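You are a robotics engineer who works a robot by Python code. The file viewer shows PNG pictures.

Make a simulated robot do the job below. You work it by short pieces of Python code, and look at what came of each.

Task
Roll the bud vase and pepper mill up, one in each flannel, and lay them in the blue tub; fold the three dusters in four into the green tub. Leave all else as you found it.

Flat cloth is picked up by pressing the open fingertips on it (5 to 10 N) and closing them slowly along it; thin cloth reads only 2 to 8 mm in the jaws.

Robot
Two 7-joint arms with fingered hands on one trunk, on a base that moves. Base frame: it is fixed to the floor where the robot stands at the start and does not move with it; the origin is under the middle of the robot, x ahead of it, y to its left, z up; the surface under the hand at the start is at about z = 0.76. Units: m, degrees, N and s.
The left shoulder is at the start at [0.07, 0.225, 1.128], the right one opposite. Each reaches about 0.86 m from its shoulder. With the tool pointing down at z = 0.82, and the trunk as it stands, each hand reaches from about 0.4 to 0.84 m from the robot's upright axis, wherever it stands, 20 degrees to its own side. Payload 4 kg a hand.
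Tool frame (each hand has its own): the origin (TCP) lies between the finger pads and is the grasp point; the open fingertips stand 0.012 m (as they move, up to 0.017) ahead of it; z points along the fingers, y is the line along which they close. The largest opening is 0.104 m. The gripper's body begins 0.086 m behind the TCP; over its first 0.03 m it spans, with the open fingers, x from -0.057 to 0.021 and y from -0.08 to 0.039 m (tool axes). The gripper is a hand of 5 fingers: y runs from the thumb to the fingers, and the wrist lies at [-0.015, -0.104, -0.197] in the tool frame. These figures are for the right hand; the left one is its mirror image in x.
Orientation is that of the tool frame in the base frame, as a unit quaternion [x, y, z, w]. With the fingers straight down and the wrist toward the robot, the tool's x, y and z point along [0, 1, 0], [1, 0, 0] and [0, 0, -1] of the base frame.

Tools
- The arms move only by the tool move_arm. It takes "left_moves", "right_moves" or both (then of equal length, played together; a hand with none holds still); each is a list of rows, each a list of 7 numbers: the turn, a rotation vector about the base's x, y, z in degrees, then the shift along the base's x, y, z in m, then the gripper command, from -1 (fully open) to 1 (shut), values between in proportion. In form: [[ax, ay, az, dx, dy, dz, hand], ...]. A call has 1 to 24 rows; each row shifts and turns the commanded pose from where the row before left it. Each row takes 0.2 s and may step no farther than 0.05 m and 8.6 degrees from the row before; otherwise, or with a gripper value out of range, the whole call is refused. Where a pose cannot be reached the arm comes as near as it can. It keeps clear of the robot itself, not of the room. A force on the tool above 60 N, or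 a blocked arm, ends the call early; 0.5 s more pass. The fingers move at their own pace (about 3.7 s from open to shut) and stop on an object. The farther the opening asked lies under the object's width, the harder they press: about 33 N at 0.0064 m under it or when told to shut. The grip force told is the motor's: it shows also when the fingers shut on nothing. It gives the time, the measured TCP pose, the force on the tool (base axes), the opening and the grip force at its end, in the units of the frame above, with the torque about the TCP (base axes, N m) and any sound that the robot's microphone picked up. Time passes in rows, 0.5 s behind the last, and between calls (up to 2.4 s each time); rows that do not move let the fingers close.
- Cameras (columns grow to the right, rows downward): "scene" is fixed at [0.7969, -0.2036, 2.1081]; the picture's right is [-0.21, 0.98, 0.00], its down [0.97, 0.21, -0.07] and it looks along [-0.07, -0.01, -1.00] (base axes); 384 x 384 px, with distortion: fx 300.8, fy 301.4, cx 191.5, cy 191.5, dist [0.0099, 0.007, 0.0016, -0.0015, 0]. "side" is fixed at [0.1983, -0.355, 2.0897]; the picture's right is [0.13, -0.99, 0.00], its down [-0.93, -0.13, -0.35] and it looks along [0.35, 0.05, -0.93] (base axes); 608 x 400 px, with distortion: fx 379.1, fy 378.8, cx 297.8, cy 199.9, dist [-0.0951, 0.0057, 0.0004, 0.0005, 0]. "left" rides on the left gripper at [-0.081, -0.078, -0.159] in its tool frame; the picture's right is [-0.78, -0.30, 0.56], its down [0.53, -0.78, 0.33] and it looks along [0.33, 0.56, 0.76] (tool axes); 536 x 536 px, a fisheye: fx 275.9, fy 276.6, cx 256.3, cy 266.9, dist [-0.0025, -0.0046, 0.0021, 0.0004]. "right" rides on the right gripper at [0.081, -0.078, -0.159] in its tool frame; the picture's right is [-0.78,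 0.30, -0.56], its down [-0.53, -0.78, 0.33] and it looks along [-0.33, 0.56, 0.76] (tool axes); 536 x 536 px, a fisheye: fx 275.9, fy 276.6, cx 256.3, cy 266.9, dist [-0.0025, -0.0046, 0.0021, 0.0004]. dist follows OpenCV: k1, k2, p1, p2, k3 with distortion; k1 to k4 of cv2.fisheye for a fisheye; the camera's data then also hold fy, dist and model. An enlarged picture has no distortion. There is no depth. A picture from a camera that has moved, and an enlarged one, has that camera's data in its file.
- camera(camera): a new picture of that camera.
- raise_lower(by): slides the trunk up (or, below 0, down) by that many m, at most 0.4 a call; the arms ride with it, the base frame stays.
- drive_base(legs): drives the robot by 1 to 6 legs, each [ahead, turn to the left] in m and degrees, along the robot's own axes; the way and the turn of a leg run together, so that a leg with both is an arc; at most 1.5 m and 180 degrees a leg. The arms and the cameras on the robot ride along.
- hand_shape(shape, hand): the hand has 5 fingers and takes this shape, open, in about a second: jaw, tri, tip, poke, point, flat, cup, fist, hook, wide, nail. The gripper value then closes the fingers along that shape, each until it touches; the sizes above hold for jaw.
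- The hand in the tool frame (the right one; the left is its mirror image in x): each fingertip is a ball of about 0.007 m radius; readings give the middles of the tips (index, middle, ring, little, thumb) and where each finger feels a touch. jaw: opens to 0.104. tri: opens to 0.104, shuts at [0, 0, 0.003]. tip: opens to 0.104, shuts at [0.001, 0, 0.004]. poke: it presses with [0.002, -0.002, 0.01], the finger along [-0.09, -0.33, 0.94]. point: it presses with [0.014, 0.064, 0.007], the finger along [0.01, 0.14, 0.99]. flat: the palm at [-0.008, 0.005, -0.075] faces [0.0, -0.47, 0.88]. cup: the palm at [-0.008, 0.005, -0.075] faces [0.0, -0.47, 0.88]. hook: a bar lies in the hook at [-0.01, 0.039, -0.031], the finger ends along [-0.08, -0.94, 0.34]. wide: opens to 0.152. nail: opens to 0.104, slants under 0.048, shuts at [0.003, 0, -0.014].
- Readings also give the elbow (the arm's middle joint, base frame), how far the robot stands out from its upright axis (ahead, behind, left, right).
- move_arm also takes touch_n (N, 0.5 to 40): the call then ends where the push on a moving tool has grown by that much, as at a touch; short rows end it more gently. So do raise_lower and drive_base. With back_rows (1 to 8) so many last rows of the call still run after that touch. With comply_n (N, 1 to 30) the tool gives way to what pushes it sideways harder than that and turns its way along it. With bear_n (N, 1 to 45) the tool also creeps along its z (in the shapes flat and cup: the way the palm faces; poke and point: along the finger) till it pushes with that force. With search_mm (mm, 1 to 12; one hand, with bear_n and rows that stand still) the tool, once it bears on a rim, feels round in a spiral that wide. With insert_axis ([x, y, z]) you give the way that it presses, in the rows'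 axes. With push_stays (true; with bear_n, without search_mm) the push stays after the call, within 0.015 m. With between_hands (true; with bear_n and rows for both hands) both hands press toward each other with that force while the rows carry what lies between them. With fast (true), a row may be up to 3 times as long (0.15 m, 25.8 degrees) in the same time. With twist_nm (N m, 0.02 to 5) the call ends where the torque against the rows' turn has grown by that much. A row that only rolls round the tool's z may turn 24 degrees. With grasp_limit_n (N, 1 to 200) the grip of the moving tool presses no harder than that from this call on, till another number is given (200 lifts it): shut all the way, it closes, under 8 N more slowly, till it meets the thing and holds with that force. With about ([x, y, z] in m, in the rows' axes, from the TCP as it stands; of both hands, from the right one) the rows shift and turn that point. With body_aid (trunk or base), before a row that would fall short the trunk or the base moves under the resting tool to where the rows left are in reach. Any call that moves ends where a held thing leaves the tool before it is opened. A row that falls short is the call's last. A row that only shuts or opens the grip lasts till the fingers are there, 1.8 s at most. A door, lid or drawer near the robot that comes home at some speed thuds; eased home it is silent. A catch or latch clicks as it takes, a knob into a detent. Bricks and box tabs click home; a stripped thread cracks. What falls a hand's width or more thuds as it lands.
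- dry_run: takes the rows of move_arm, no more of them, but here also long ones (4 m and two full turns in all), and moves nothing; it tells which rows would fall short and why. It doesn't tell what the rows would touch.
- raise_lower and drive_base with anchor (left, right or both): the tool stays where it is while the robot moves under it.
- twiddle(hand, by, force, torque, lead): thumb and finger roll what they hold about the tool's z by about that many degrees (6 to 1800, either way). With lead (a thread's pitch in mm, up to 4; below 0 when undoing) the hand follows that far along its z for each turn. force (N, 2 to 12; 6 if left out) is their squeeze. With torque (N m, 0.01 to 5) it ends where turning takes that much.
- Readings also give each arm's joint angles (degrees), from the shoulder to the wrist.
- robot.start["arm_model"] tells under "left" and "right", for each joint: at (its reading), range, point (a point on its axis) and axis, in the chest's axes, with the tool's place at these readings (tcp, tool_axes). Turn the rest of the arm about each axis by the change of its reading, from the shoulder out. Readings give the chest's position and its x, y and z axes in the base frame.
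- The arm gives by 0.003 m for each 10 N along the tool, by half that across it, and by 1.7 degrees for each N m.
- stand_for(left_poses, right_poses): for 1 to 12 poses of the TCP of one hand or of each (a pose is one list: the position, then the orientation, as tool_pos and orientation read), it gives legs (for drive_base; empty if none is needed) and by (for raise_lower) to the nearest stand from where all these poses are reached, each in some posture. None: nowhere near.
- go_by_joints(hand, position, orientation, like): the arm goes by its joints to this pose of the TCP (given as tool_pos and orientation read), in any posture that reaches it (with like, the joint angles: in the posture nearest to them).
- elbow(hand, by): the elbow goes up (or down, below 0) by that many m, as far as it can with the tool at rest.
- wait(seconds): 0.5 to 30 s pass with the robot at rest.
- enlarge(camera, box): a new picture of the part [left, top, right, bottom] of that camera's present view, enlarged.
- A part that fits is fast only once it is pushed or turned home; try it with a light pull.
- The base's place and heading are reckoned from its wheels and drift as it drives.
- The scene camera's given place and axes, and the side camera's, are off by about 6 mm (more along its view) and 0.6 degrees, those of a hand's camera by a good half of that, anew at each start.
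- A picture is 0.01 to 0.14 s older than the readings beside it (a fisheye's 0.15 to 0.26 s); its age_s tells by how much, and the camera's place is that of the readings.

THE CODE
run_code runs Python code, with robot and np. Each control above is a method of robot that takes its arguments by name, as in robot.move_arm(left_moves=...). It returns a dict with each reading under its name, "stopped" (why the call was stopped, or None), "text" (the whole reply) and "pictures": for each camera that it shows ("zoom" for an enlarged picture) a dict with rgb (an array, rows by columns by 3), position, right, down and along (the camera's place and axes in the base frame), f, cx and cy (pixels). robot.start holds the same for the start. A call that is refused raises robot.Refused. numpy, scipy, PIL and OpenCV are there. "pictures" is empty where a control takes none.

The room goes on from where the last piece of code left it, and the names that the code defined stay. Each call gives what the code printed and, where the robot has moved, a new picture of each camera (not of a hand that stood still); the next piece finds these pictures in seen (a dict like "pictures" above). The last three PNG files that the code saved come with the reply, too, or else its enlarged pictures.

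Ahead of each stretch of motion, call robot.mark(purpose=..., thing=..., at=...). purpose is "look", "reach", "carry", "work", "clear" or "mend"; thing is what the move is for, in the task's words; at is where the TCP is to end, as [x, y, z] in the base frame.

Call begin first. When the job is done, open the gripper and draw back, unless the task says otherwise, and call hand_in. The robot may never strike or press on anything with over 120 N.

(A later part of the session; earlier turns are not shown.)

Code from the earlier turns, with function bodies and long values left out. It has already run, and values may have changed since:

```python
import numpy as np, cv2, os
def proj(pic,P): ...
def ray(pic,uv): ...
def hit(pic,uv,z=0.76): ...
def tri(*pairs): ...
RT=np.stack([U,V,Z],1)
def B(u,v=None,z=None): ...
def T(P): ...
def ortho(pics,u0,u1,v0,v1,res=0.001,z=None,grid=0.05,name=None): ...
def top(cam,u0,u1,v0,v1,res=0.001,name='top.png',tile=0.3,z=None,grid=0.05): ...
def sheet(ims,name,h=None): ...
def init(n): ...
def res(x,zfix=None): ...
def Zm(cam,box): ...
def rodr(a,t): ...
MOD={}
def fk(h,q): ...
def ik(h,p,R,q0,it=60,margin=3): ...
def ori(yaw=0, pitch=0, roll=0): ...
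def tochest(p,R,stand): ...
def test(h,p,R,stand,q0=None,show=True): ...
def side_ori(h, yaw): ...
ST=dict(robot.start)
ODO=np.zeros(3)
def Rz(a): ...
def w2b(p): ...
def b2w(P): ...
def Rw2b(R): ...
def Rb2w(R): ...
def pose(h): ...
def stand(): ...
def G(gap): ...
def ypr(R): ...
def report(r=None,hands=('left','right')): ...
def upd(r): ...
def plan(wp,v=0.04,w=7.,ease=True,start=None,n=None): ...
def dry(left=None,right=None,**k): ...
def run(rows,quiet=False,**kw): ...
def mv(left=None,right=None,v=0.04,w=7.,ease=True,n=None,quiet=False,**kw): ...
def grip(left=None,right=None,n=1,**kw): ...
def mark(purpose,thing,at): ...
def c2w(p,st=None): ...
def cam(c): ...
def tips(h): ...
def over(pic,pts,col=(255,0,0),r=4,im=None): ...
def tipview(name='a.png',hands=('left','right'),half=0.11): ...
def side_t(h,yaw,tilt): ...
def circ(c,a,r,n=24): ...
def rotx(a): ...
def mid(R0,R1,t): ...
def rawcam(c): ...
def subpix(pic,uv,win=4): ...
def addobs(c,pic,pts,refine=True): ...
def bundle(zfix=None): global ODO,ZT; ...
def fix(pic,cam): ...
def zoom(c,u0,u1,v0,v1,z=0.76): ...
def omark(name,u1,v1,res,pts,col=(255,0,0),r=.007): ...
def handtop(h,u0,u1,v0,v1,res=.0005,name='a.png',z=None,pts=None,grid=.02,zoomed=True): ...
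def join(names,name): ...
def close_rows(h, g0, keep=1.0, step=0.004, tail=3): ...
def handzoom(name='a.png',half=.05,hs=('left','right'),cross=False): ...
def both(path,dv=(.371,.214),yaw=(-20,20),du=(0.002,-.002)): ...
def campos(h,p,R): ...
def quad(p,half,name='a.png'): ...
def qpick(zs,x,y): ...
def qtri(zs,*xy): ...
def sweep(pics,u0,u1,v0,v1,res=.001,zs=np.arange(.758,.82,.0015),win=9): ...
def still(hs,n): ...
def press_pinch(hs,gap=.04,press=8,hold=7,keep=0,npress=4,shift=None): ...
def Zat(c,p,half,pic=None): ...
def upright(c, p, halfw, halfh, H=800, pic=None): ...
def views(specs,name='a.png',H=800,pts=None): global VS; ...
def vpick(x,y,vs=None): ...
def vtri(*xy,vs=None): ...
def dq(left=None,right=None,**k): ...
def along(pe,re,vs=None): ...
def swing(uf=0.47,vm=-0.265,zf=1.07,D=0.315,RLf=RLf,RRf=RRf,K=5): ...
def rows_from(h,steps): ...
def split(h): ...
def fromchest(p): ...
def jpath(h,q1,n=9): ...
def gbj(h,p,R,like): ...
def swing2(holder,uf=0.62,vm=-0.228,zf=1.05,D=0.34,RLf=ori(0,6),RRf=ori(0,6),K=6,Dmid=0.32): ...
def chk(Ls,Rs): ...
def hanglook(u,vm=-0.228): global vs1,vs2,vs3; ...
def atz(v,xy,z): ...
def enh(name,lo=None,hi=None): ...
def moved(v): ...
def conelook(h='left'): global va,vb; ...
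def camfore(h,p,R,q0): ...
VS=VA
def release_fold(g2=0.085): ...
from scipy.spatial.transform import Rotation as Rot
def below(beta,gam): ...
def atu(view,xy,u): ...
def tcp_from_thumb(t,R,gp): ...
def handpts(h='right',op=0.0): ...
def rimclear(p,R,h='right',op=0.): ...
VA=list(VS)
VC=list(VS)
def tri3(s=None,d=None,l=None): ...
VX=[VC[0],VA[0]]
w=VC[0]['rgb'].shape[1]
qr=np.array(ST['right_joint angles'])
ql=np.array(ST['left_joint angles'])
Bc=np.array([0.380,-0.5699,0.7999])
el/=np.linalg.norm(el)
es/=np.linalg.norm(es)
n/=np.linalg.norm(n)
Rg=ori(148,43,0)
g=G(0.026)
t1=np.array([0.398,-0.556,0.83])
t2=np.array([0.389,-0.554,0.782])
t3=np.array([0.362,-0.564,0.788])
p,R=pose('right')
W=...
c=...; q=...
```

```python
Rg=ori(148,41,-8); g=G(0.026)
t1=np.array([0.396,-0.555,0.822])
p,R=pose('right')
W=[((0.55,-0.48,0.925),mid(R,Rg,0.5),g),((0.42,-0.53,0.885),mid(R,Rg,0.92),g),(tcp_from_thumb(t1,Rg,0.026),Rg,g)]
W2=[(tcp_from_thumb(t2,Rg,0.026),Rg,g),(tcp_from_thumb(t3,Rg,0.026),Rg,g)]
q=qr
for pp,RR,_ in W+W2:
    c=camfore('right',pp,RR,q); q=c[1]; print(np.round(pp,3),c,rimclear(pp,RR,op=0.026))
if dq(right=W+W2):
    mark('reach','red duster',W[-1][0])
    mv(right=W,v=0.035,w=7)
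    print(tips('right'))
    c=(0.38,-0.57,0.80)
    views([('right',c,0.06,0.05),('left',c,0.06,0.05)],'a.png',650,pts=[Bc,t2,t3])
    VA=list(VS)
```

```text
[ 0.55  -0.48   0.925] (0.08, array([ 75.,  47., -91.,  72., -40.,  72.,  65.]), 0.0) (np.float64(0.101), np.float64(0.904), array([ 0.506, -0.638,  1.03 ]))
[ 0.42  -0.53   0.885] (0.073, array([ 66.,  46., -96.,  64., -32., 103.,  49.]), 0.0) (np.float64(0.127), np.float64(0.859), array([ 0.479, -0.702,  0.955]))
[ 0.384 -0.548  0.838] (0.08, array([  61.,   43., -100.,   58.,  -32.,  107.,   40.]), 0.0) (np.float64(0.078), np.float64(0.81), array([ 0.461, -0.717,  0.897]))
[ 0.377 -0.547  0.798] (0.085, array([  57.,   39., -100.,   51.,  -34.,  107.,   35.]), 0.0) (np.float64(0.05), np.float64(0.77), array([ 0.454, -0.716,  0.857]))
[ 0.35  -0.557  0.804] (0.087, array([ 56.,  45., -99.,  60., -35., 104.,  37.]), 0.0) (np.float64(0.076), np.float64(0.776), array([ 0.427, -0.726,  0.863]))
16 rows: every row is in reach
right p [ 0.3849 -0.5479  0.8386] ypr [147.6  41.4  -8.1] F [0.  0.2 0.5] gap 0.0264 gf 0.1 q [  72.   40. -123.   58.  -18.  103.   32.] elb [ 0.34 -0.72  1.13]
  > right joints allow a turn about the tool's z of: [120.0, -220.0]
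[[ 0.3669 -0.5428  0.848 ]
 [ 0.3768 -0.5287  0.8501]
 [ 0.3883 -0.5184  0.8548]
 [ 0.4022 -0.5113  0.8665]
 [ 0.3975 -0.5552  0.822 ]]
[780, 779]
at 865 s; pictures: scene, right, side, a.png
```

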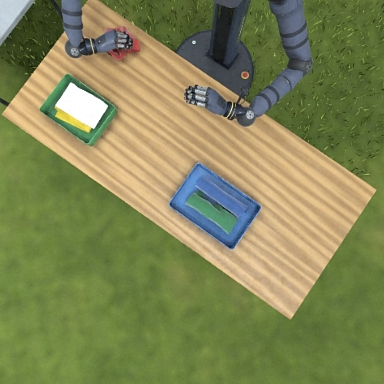

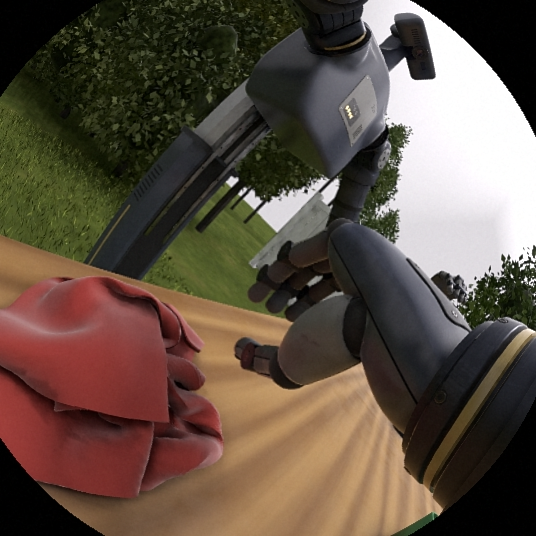

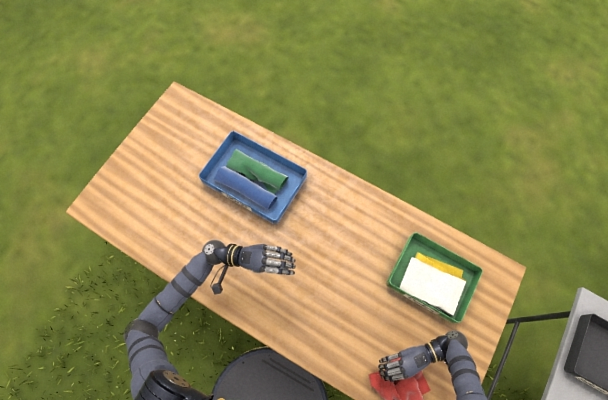

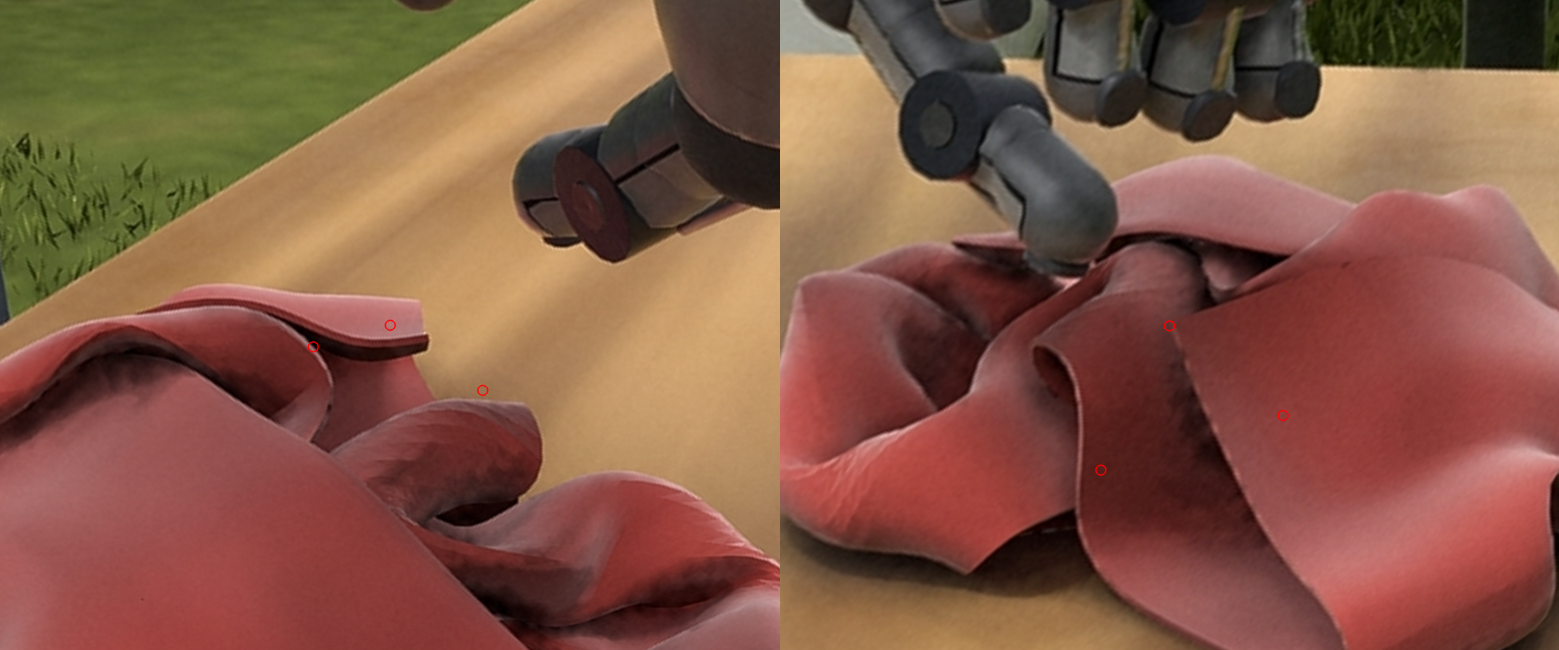

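```python
print('B'); B2=vtri((428,340),(1168,322),vs=VA)
print('thumb'); vtri((552,178),(1068,218),vs=VA); print(tips('right')[4])
print('peak'); vtri((530,405),(1038,347),vs=VA)
along([(1230,302),(1280,272),(1320,238)],[(428,340),(380,340),(330,330),(280,310),(220,298),(170,300)],vs=VA) if False else None
for xy in ((1230,302),(1280,272),(1320,238)):
    b=min((tri(vpick(*xy,vs=VA),vpick(*x,vs=VA)) for x in np.vstack([np.linspace((428,340),(340,335),15),np.linspace((340,335),(240,300),15),np.linspace((240,300),(170,300),15)])),key=lambda t:t[1][0]); print(T(b[0]),b[1])
```

```text
B
[ 0.383  -0.5692  0.7993] [0.0032 0.0032]
thumb
[ 0.3956 -0.5519  0.8218] [0.0024 0.0024]
[ 0.3975 -0.5552  0.822 ]
peak
[ 0.4026 -0.5721  0.7943] [0.002 0.002]
[ 0.371  -0.5779  0.8013] [0.00018568283780804047, 0.00018568283780799692]
[ 0.3637 -0.5822  0.8049] [7.25820986418808e-05, 7.258209864179027e-05]
[ 0.3579 -0.5902  0.8081] [2.9402196475895833e-05, 2.9402196476009643e-05]
at 865 s; pictures: none, as the robot has not moved
```

```python
ts=[(0.395,-0.552,0.795),(0.390,-0.552,0.781),(0.377,-0.557,0.7805),(0.365,-0.562,0.785)]
W=[(tcp_from_thumb(t,Rg,0.026),Rg,g) for t in ts]
if dq(right=W):
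    mark('reach','red duster',W[-1][0])
    mv(right=W,v=0.011)
    print(tips('right'))
    c=(0.375,-0.57,0.80)
    views([('right',c,0.06,0.05),('left',c,0.06,0.05)],'a.png',650,pts=[tips('right')[4]])
    VA=list(VS)
```

```text
2 rows: every row is in reach
right p [ 0.3534 -0.5555  0.8007] ypr [147.9  40.8  -7.7] F [-1.  -0.5 -1.1] gap 0.0264 gf 0.1 q [  68.   40. -126.   59.  -20.  100.   27.] elb [ 0.33 -0.73  1.12]
  > right joints allow a turn about the tool's z of: [120.0, -210.0]
[[ 0.3354 -0.5504  0.81  ]
 [ 0.3452 -0.5363  0.812 ]
 [ 0.3565 -0.5258  0.8166]
 [ 0.3703 -0.5185  0.8284]
 [ 0.3662 -0.5628  0.7842]]
[779, 780]
at 867 s; pictures: scene, right, side, a.png
```

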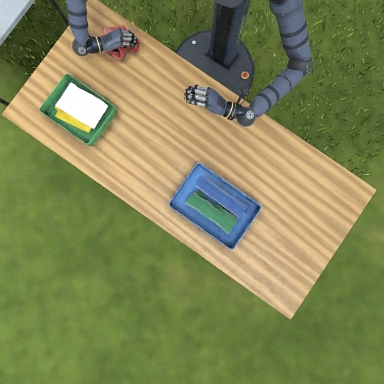

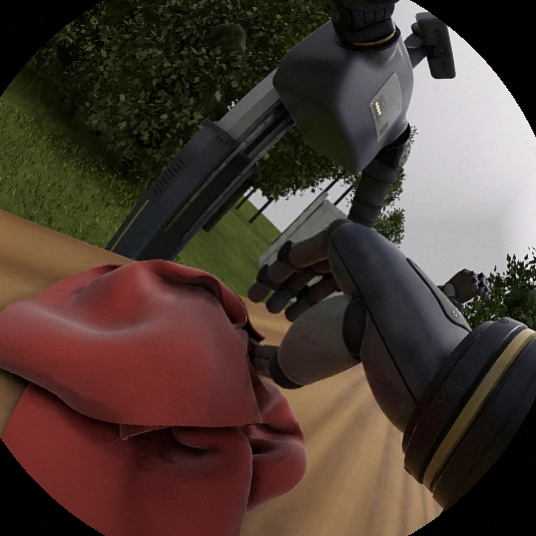

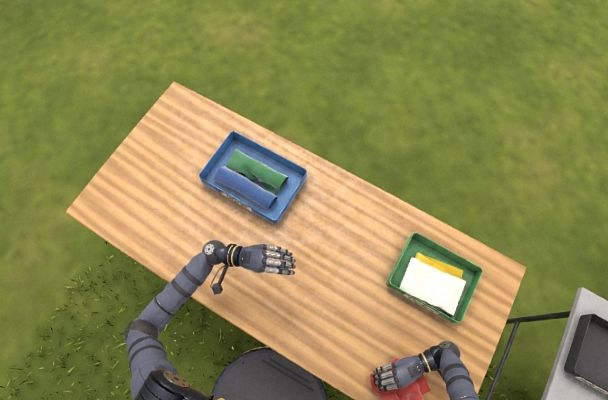

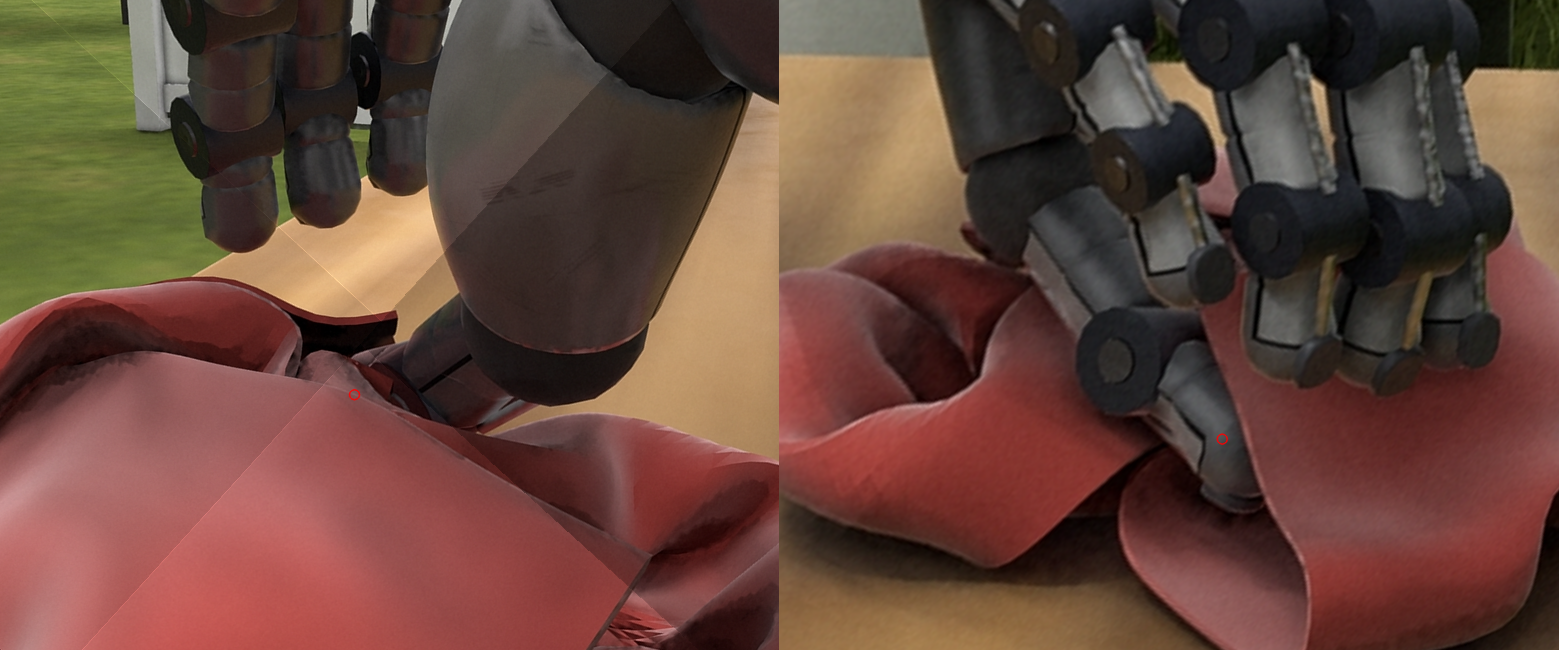

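```python
B3=vtri((397,318),(1200,305),vs=VA)
for xy,z in (((1235,400),0.792),((1265,490),0.781),((1305,560),0.771)):
    print(atz(VA[1],(xy[0]-779,xy[1]),z))
views([('side',(0.36,-0.56,0.8),0.06,0.06),('scene',(0.36,-0.56,0.8),0.06,0.06)],'b.png',600,pts=[B3,tips('right')[4]])
```

```text
[ 0.3731 -0.5698  0.802 ] [0.0032 0.0032]
[ 0.364 -0.559  0.792]
[ 0.359 -0.55   0.781]
[ 0.353 -0.548  0.771]
[600, 600]
at 867 s; pictures: b.png
```

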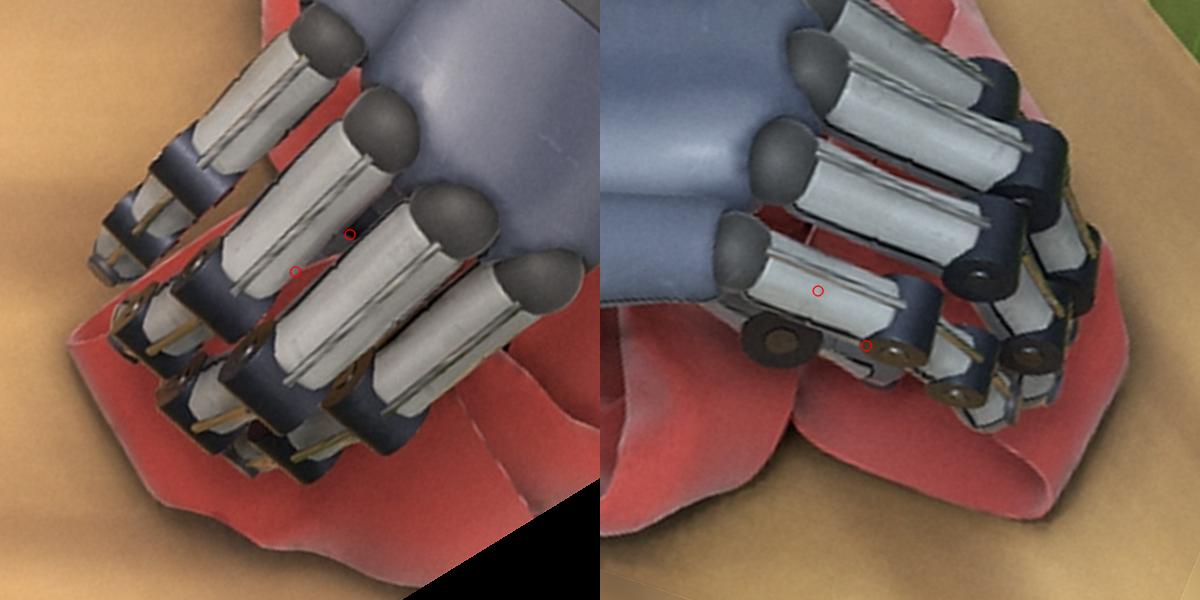

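```python
ts=[(0.360,-0.565,0.7885),(0.3515,-0.568,0.7915)]
W=[(tcp_from_thumb(t,Rg,0.026),Rg,g) for t in ts]
mark('reach','red duster',W[-1][0])
mv(right=W,v=0.007)
print(tips('right'))
c=(0.365,-0.57,0.80)
views([('right',c,0.06,0.05),('left',c,0.06,0.05)],'a.png',650,pts=[tips('right')[4]])
VA=list(VS)
```

```text
right p [ 0.3395 -0.561   0.8074] ypr [148.   41.2  -8.2] F [-1.1 -0.5 -0.1] gap 0.0264 gf 0.0 q [  69.   43. -126.   63.  -20.   98.   27.] elb [ 0.32 -0.74  1.13]
  > right joints allow a turn about the tool's z of: [120.0, -210.0]
[[ 0.3214 -0.5559  0.8168]
 [ 0.3313 -0.5419  0.8189]
 [ 0.3427 -0.5315  0.8236]
 [ 0.3565 -0.5242  0.8353]
 [ 0.3522 -0.5682  0.7908]]
[779, 779]
at 868 s; pictures: scene, right, side, a.png
```

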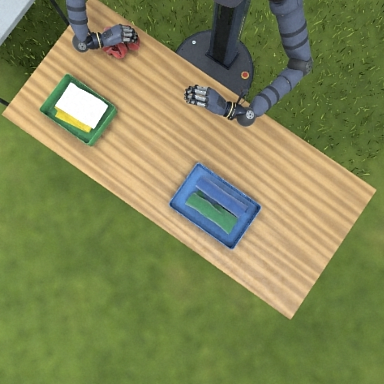

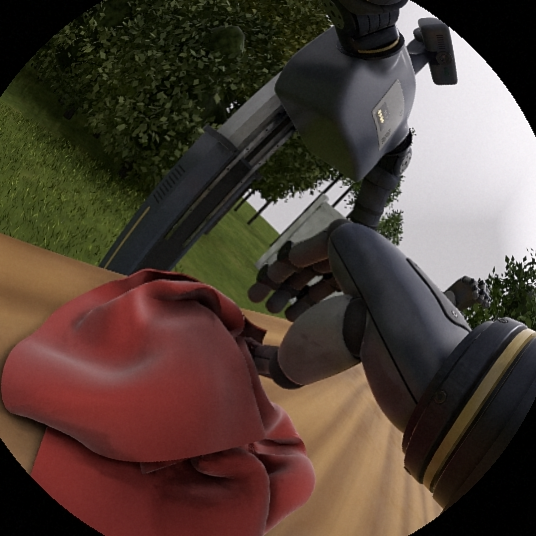

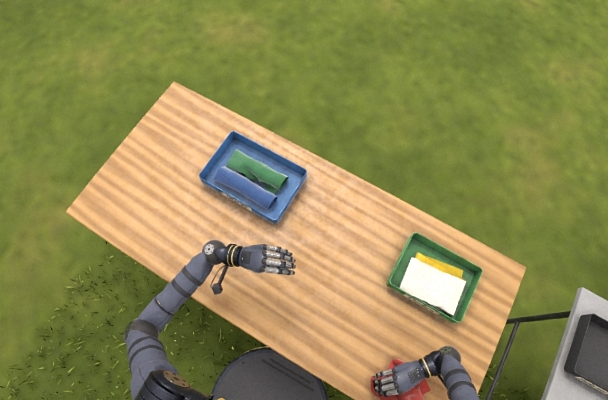

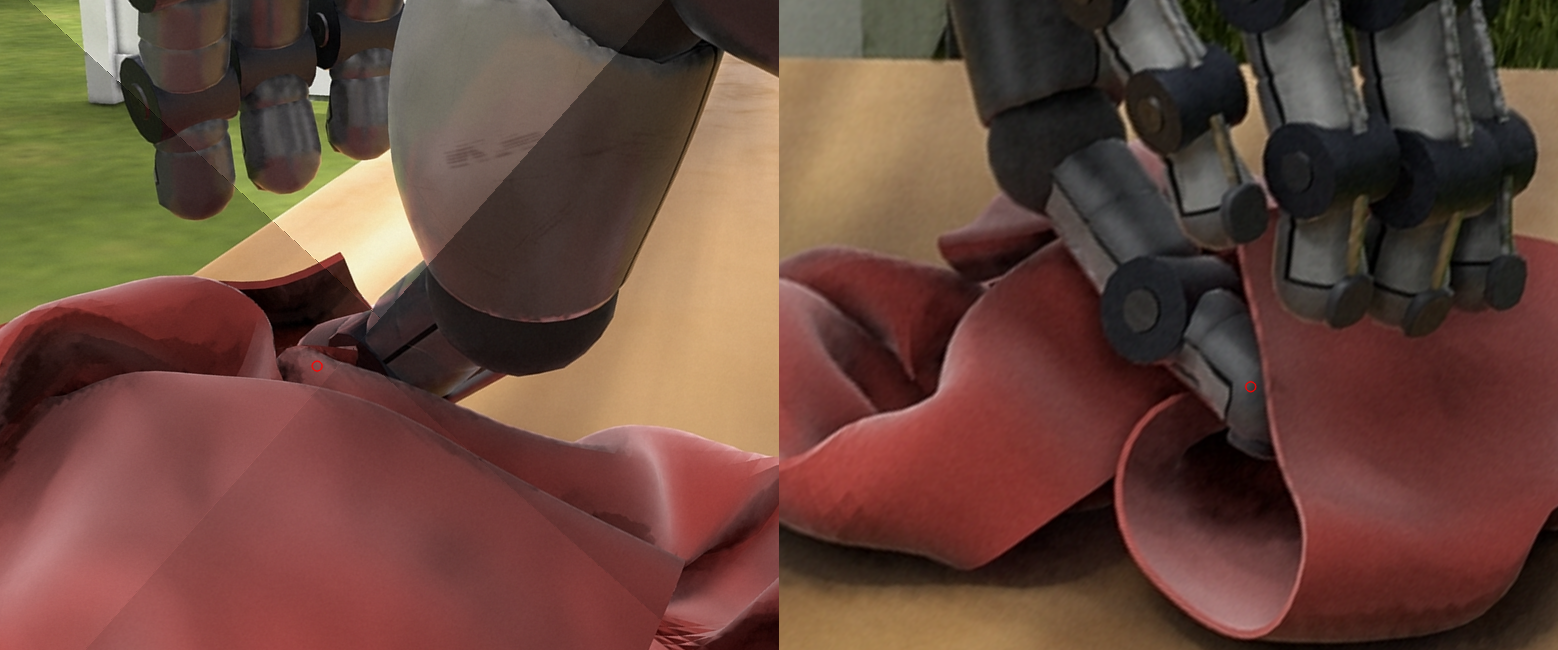

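```python
p,R=pose('right')
c=(0.355,-0.57,0.80)
views([('right',c,0.035,0.035),('left',c,0.035,0.035),('side',c,0.035,0.035)],'a.png',520,pts=[tips('right')[4]])
VB=list(VS)
B4=vtri((340,255),(1238,225),vs=VA); print(R.T@(B4-p))
E=along([(1250,300),(1262,350)],[(340,255),(355,285),(375,312),(400,345)],vs=VA) if False else None
for xy in ((1248,290),(1260,340)):
    b=min((tri(vpick(*xy,vs=VA),vpick(*x,vs=VA)) for x in np.linspace((340,255),(400,350),25)),key=lambda t:t[1][0]); print(T(b[0]),b[1],(R.T@(T(b[0])-p)).round(4))
for xy,z in (((1272,410),0.789),((1300,510),0.775)):
    a=atz(VA[1],(xy[0]-779,xy[1]),z); print(a,(R.T@(a-p)).round(4))
```

```text
[520, 520, 520]
[ 0.3568 -0.5756  0.8132] [0.0025 0.0025]
[ 0.0005 -0.0131 -0.0195]
[ 0.3533 -0.562   0.8082] [0.0009889115241837596, 0.000988911524183755] [-0.0076 -0.0087 -0.0076]
[ 0.3502 -0.5515  0.8044] [0.00013050218501544936, 0.00013050218501547625] [-0.0137 -0.005   0.0016]
[ 0.349 -0.563  0.789] [-0.0022 -0.019   0.0082]
[ 0.344 -0.557  0.775] [-0.0024 -0.0226  0.0238]
at 868 s; pictures: a.png
```

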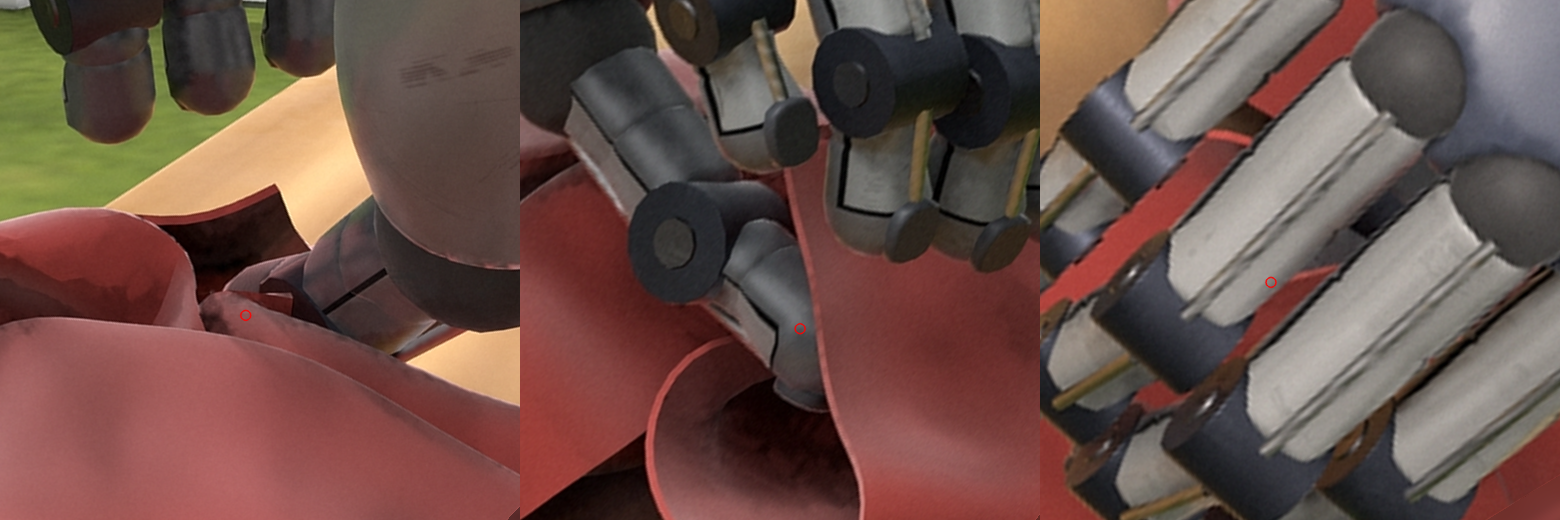

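```python
def close_on(h,dthumb,g0,limit=12,step=0.006):
    p,R=pose(h); t=p-(g0/2+0.0075)*R[:,1]+0.003*R[:,2]
    gs=list(np.arange(g0-step,0.003,-step))+[0.001]; wp=[]
    for i,gp in enumerate(gs):
        f=min(1,(i+1)/max(1,len(gs)-2))
        wp.append(tcp_from_thumb(t+np.array(dthumb)*f,R,gp))
    M=RT@Rz(-ODO[2]); dP=np.diff(np.array([p]+wp),axis=0)@M.T
    rows=np.c_[np.zeros((len(gs),3)),dP,[G(x) if x>0.012 else 1. for x in gs]]
    rows=np.vstack([rows]+[np.r_[0,0,0,0,0,0,1.]]*2)
    return run({h:rows},grasp_limit_n=limit)
p,R=pose('right')
mark('reach','red duster',p-0.005*R[:,1])
close_on('right',0.006*R[:,1]+0.005*R[:,0],0.026)
print(ST['right_fingertips'])
c=(0.35,-0.57,0.805)
views([('right',c,0.04,0.04),('left',c,0.04,0.04)],'a.png',650,pts=[tips('right')[4]])
VA=list(VS)
```

```text
right p [ 0.3406 -0.5675  0.8024] ypr [148.   41.3  -8. ] F [-1.7 -1.1 -0.5] gap 0.0000 gf 11.3 q [  68.   43. -126.   61.  -21.   99.   26.] elb [ 0.32 -0.74  1.12]
  > right joints allow a turn about the tool's z of: [120.0, -210.0]
[[0.0055, 0.0018, 0.0033], [-0.0115, 0.003, 0.0048], [-0.0273, 0.0, 0.0003], [-0.0432, 0.0008, -0.012], [-0.0019, -0.0114, 0.003]]
[650, 650]
at 870 s; pictures: scene, right, side, a.png
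```

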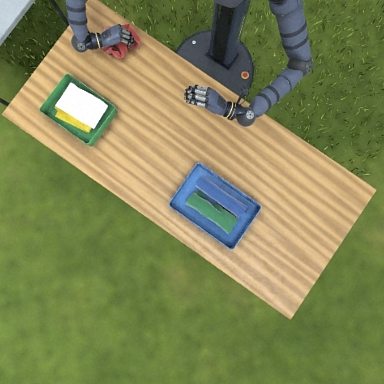

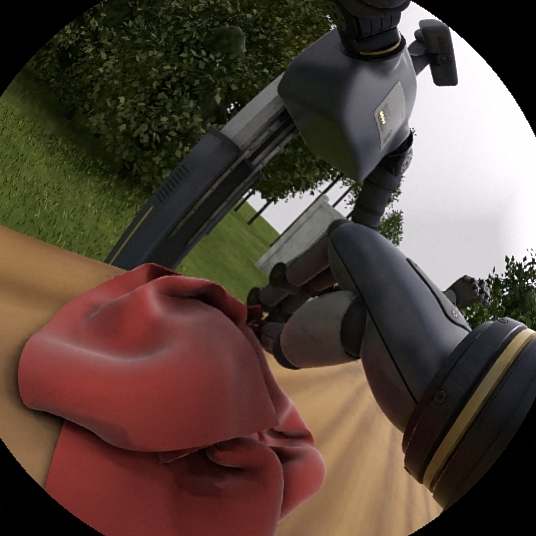

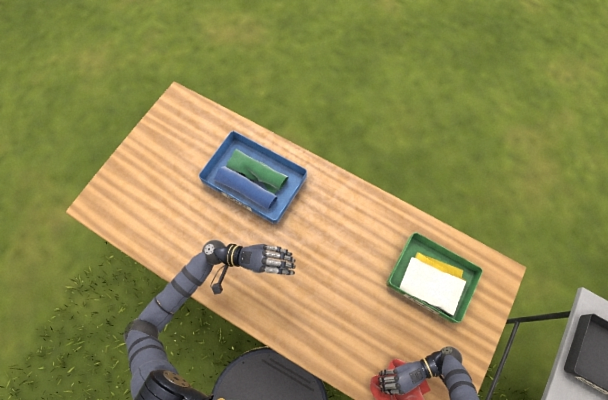

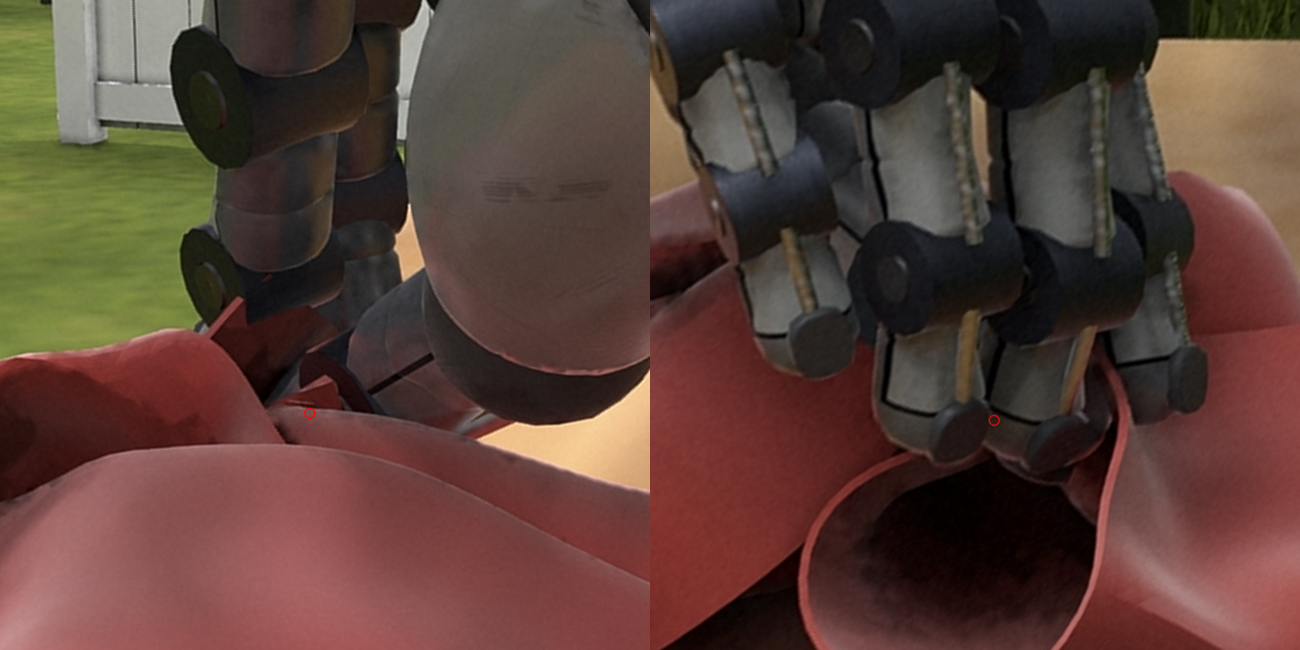

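```python
p,R=pose('right')
W=[((0.348,-0.562,0.835),R,None),((0.375,-0.535,0.895),ori(132,36,-6),None)]
if dq(right=W):
    mark('carry','red duster',W[-1][0])
    mv(right=W,v=0.016,w=5)
    p,R=pose('right')
    views([('right',p+[0,0,-0.01],0.04,0.04),('left',p+[0,0,-0.01],0.04,0.04)],'a.png',650,pts=[tips('right')[4]])
    VA=list(VS)
    views([('right',p+[0,-0.02,-0.06],0.1,0.1),('left',p+[0,0,-0.06],0.12,0.1)],'b.png',600)
```

```text
5 rows: every row is in reach
right p [ 0.3753 -0.5353  0.895 ] ypr [132.2  36.   -6. ] F [-1.6 -0.5  0.2] gap 0.0000 gf 12.0 q [  80.   56. -120.   82.  -19.   85.   46.] elb [ 0.28 -0.79  1.19]
  > right joints allow a turn about the tool's z of: [100.0, -240.0]
[650, 650]
[600, 720]
at 873 s; pictures: scene, right, side, a.png, b.png
```

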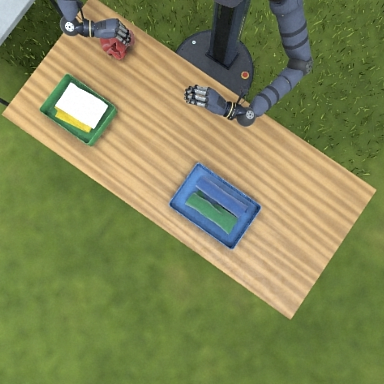

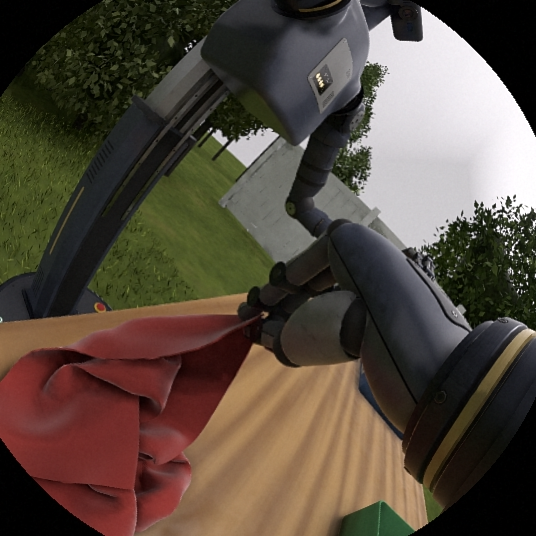

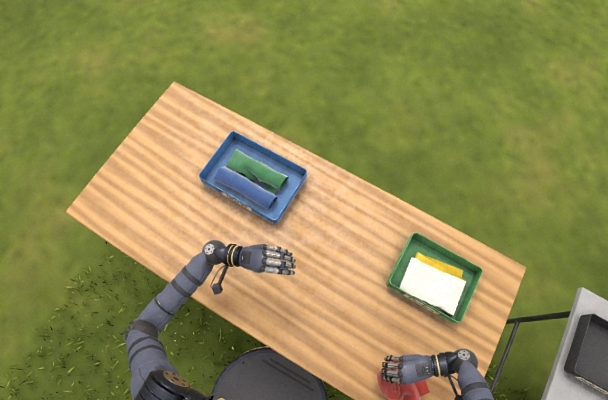

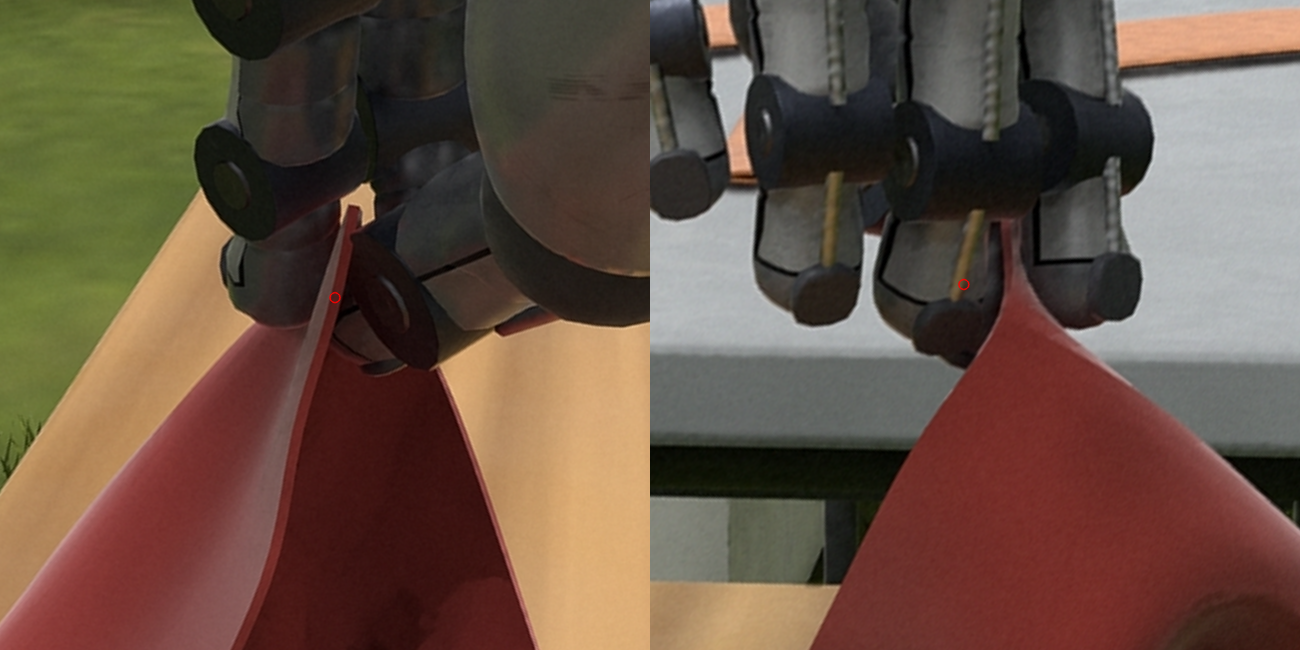

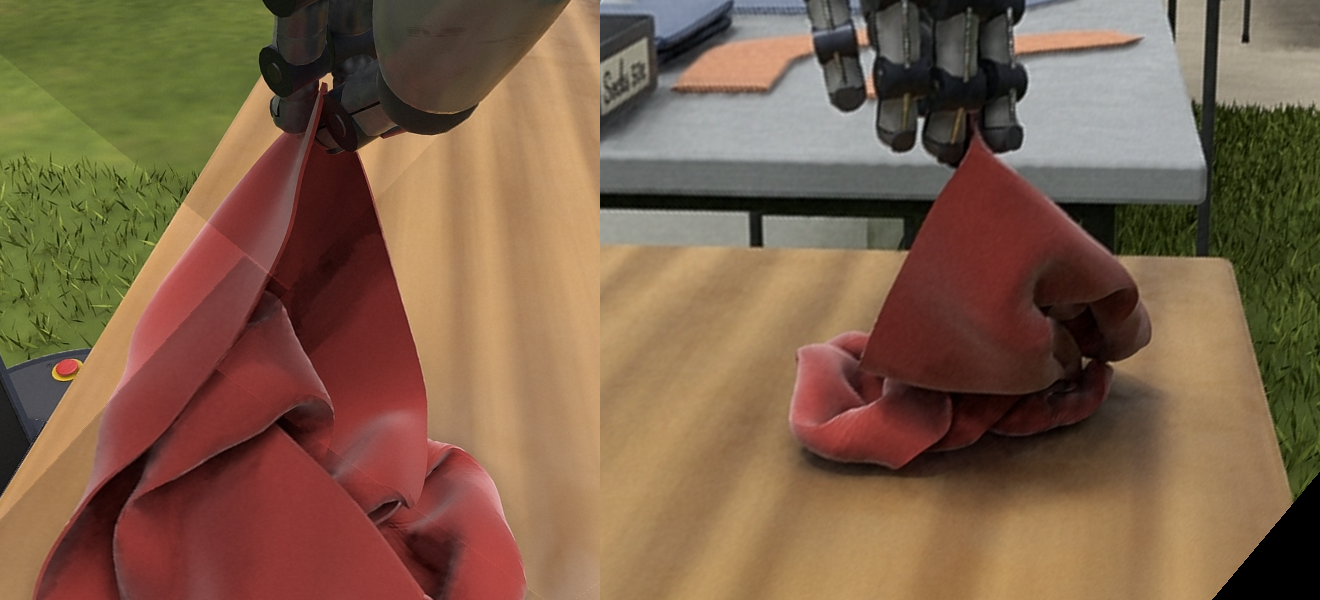

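```python
W=[((0.42,-0.50,1.0),ori(110,33,-4),None),((0.46,-0.46,1.13),ori(85,30,0),None),((0.48,-0.42,1.255),ori(60,30,0),None)]
q=np.array(ST['right_joint angles'])
for pp,RR,_ in W:
    c=camfore('right',pp,RR,q); q=c[1]; print(np.round(pp,3),c)
if dq(right=W):
    mark('carry','red duster',W[-1][0])
    mv(right=W,v=0.028,w=6)
```

```text
[ 0.42 -0.5   1.  ] (0.073, array([ 70.,  69., -86.,  99., -26.,  71.,  79.]), 0.0)
[ 0.46 -0.46  1.13] (0.097, array([ 85.,  73., -80., 112., -35.,  51., 117.]), 0.0)
[ 0.48  -0.42   1.255] (0.106, array([ 131.,   68., -108.,  121.,  -57.,   33.,  169.]), 0.002)
12 rows: every row is in reach
right p [ 0.4798 -0.4199  1.255 ] ypr [59.8 30.2 -0. ] F [-1.   0.6 -0.5] gap 0.0000 gf 12.2 q [ 148.   64. -129.  121.  -44.   26.  159.] elb [ 0.19 -0.82  1.36]
  > right joints allow a turn about the tool's z of: [10.0, -350.0]
at 876 s; pictures: scene, right, side
```

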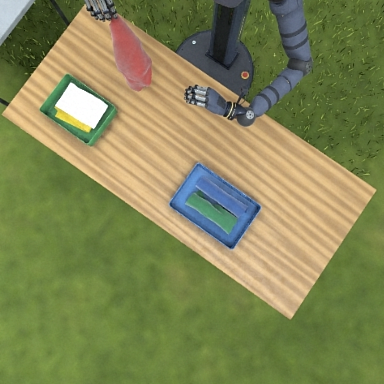

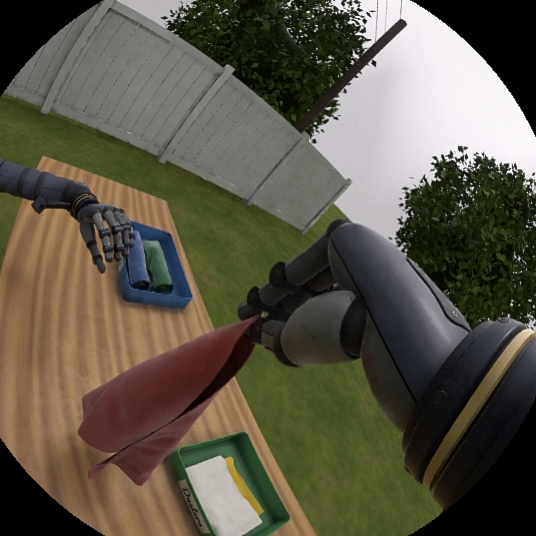

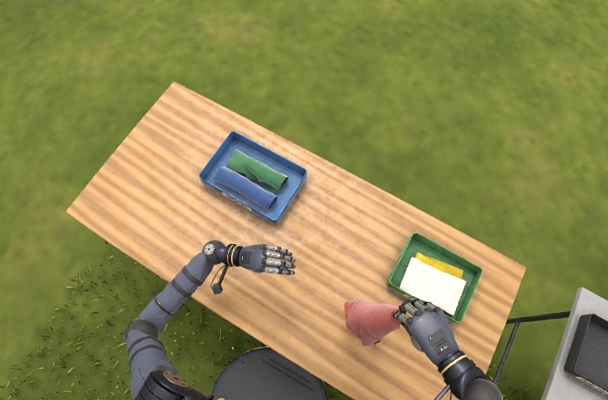

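```python
p,R=pose('right')
views([('left',p+[0,0,-0.23],0.16,0.27),('scene',p+[0,0,-0.25],0.16,0.2),('side',p+[0,0,-0.25],0.16,0.2)],'a.png',800)
VA=list(VS)
views([('right',p+[0,0,-0.15],0.16,0.2)],'b.png',700)
VB=list(VS)
```

```text
[474, 640, 640]
[559]
at 882 s; pictures: a.png, b.png
```

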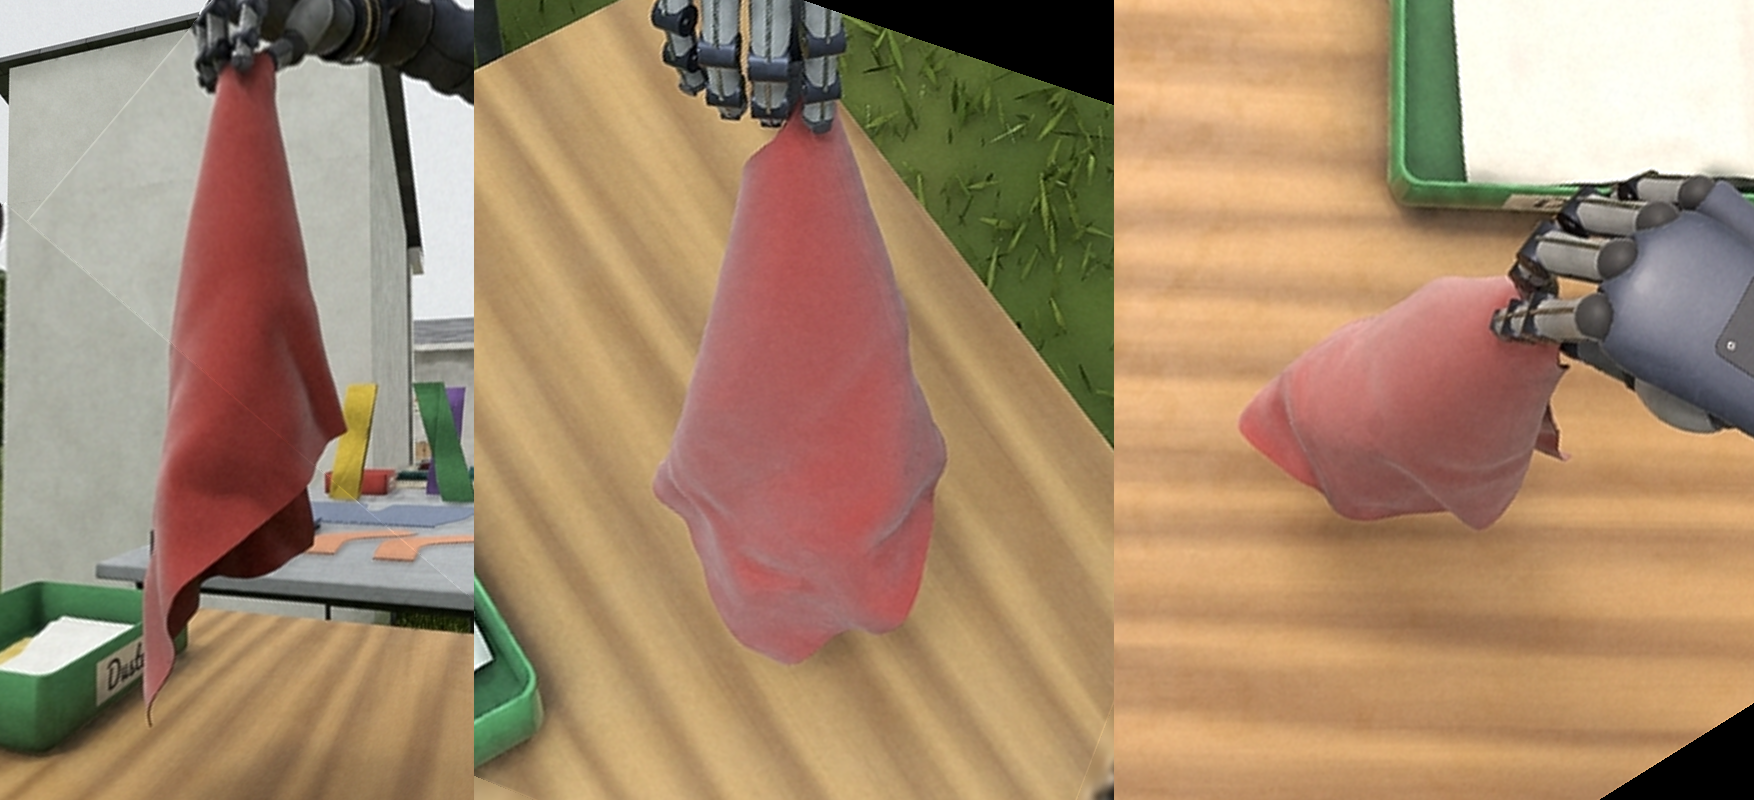

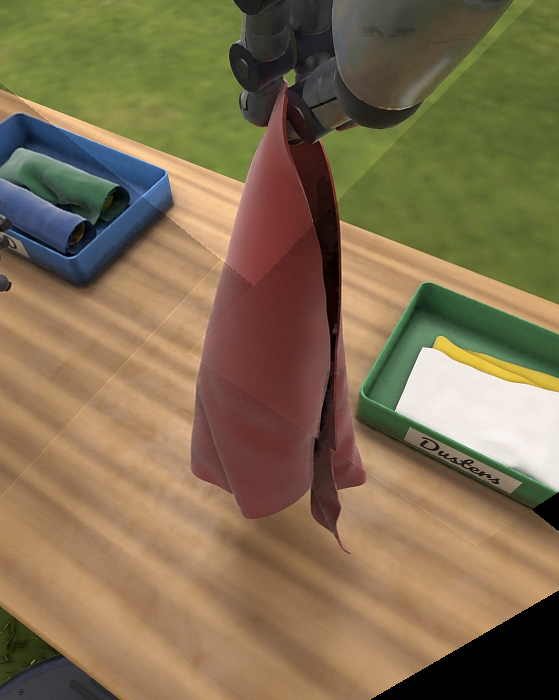

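```python
p,R=pose('right')
views([('right',p+[0,0,-0.33],0.10,0.10),('side',p+[0,0,-0.3],0.09,0.09),('left',p+[0,0,-0.33],0.12,0.15)],'a.png',600)
VA=list(VS)
```

```text
[600, 600, 480]
at 883 s; pictures: a.png
```

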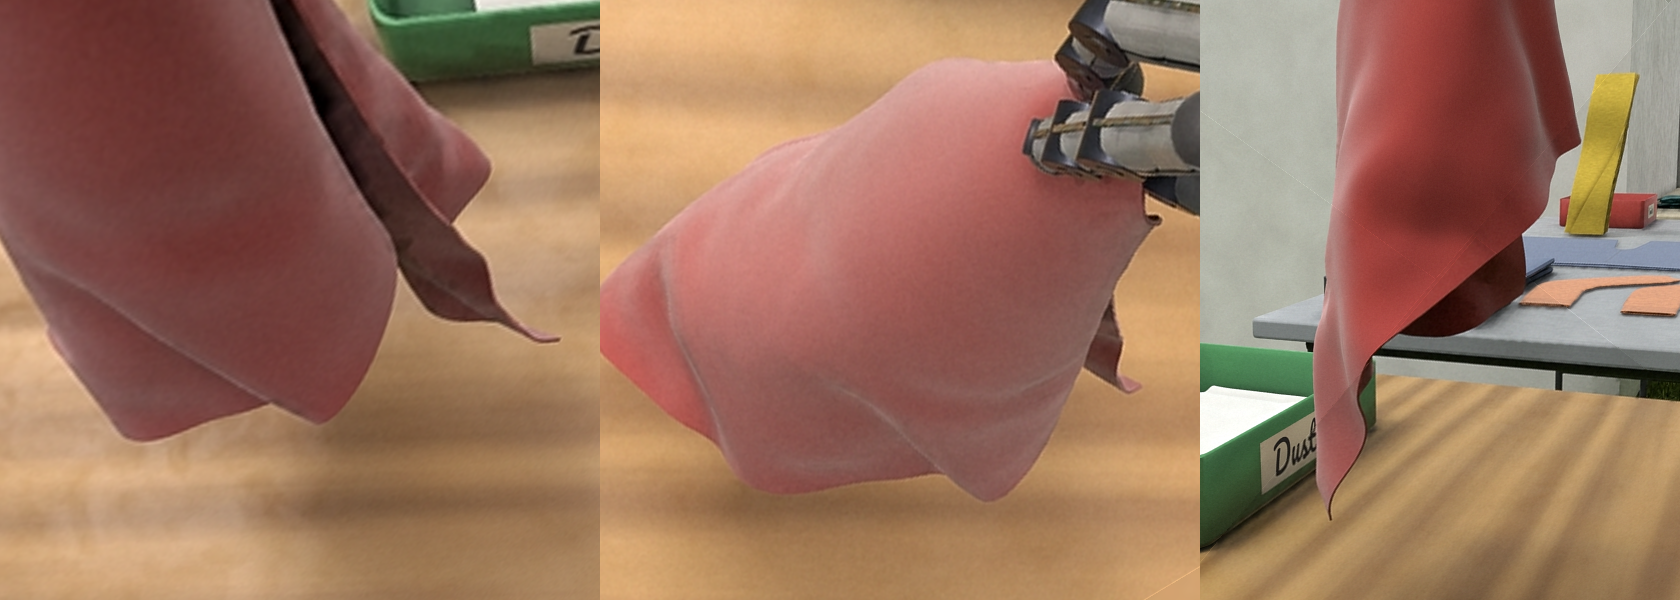

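```python
print('corner at little-finger edge'); C1=vtri((558,339),(1142,388),vs=VA); print(np.linalg.norm(C1-p))
print('corner at index edge'); C2=vtri((397,262),(1158,218),vs=VA); print(np.linalg.norm(C2-p))
print('bulge'); C3=vtri((320,423),(990,500),vs=VA); print(np.linalg.norm(C3-p))
print('kink'); C4=vtri((440,318),(1090,368),vs=VA); print(np.linalg.norm(C4-p))
print('edge pt'); C5=vtri((490,268),(1120,335),vs=VA); print(np.linalg.norm(C5-p))
print(atu(VA[2],(1331-1200,518),0.53))
print(atu(VA[2],(1331-1200,518),0.52))
```

```text
corner at little-finger edge
[ 0.46   -0.5023  0.9226] [0.0022 0.0022]
0.3430072974569534
corner at index edge
[ 0.4773 -0.4742  1.0166] [0.0216 0.0216]
0.2445383256472993
bulge
[ 0.4175 -0.4401  1.001 ] [0.0018 0.0018]
0.2623142682589807
kink
[ 0.4557 -0.4724  0.9773] [0.0021 0.0021]
0.28365817479178546
edge pt
[ 0.4693 -0.4849  0.9706] [0.0013 0.0013]
0.2919087902495801
[ 0.53   -0.3936  0.8126]
[ 0.52   -0.3741  0.822 ]
at 883 s; pictures: none, as the robot has not moved
```

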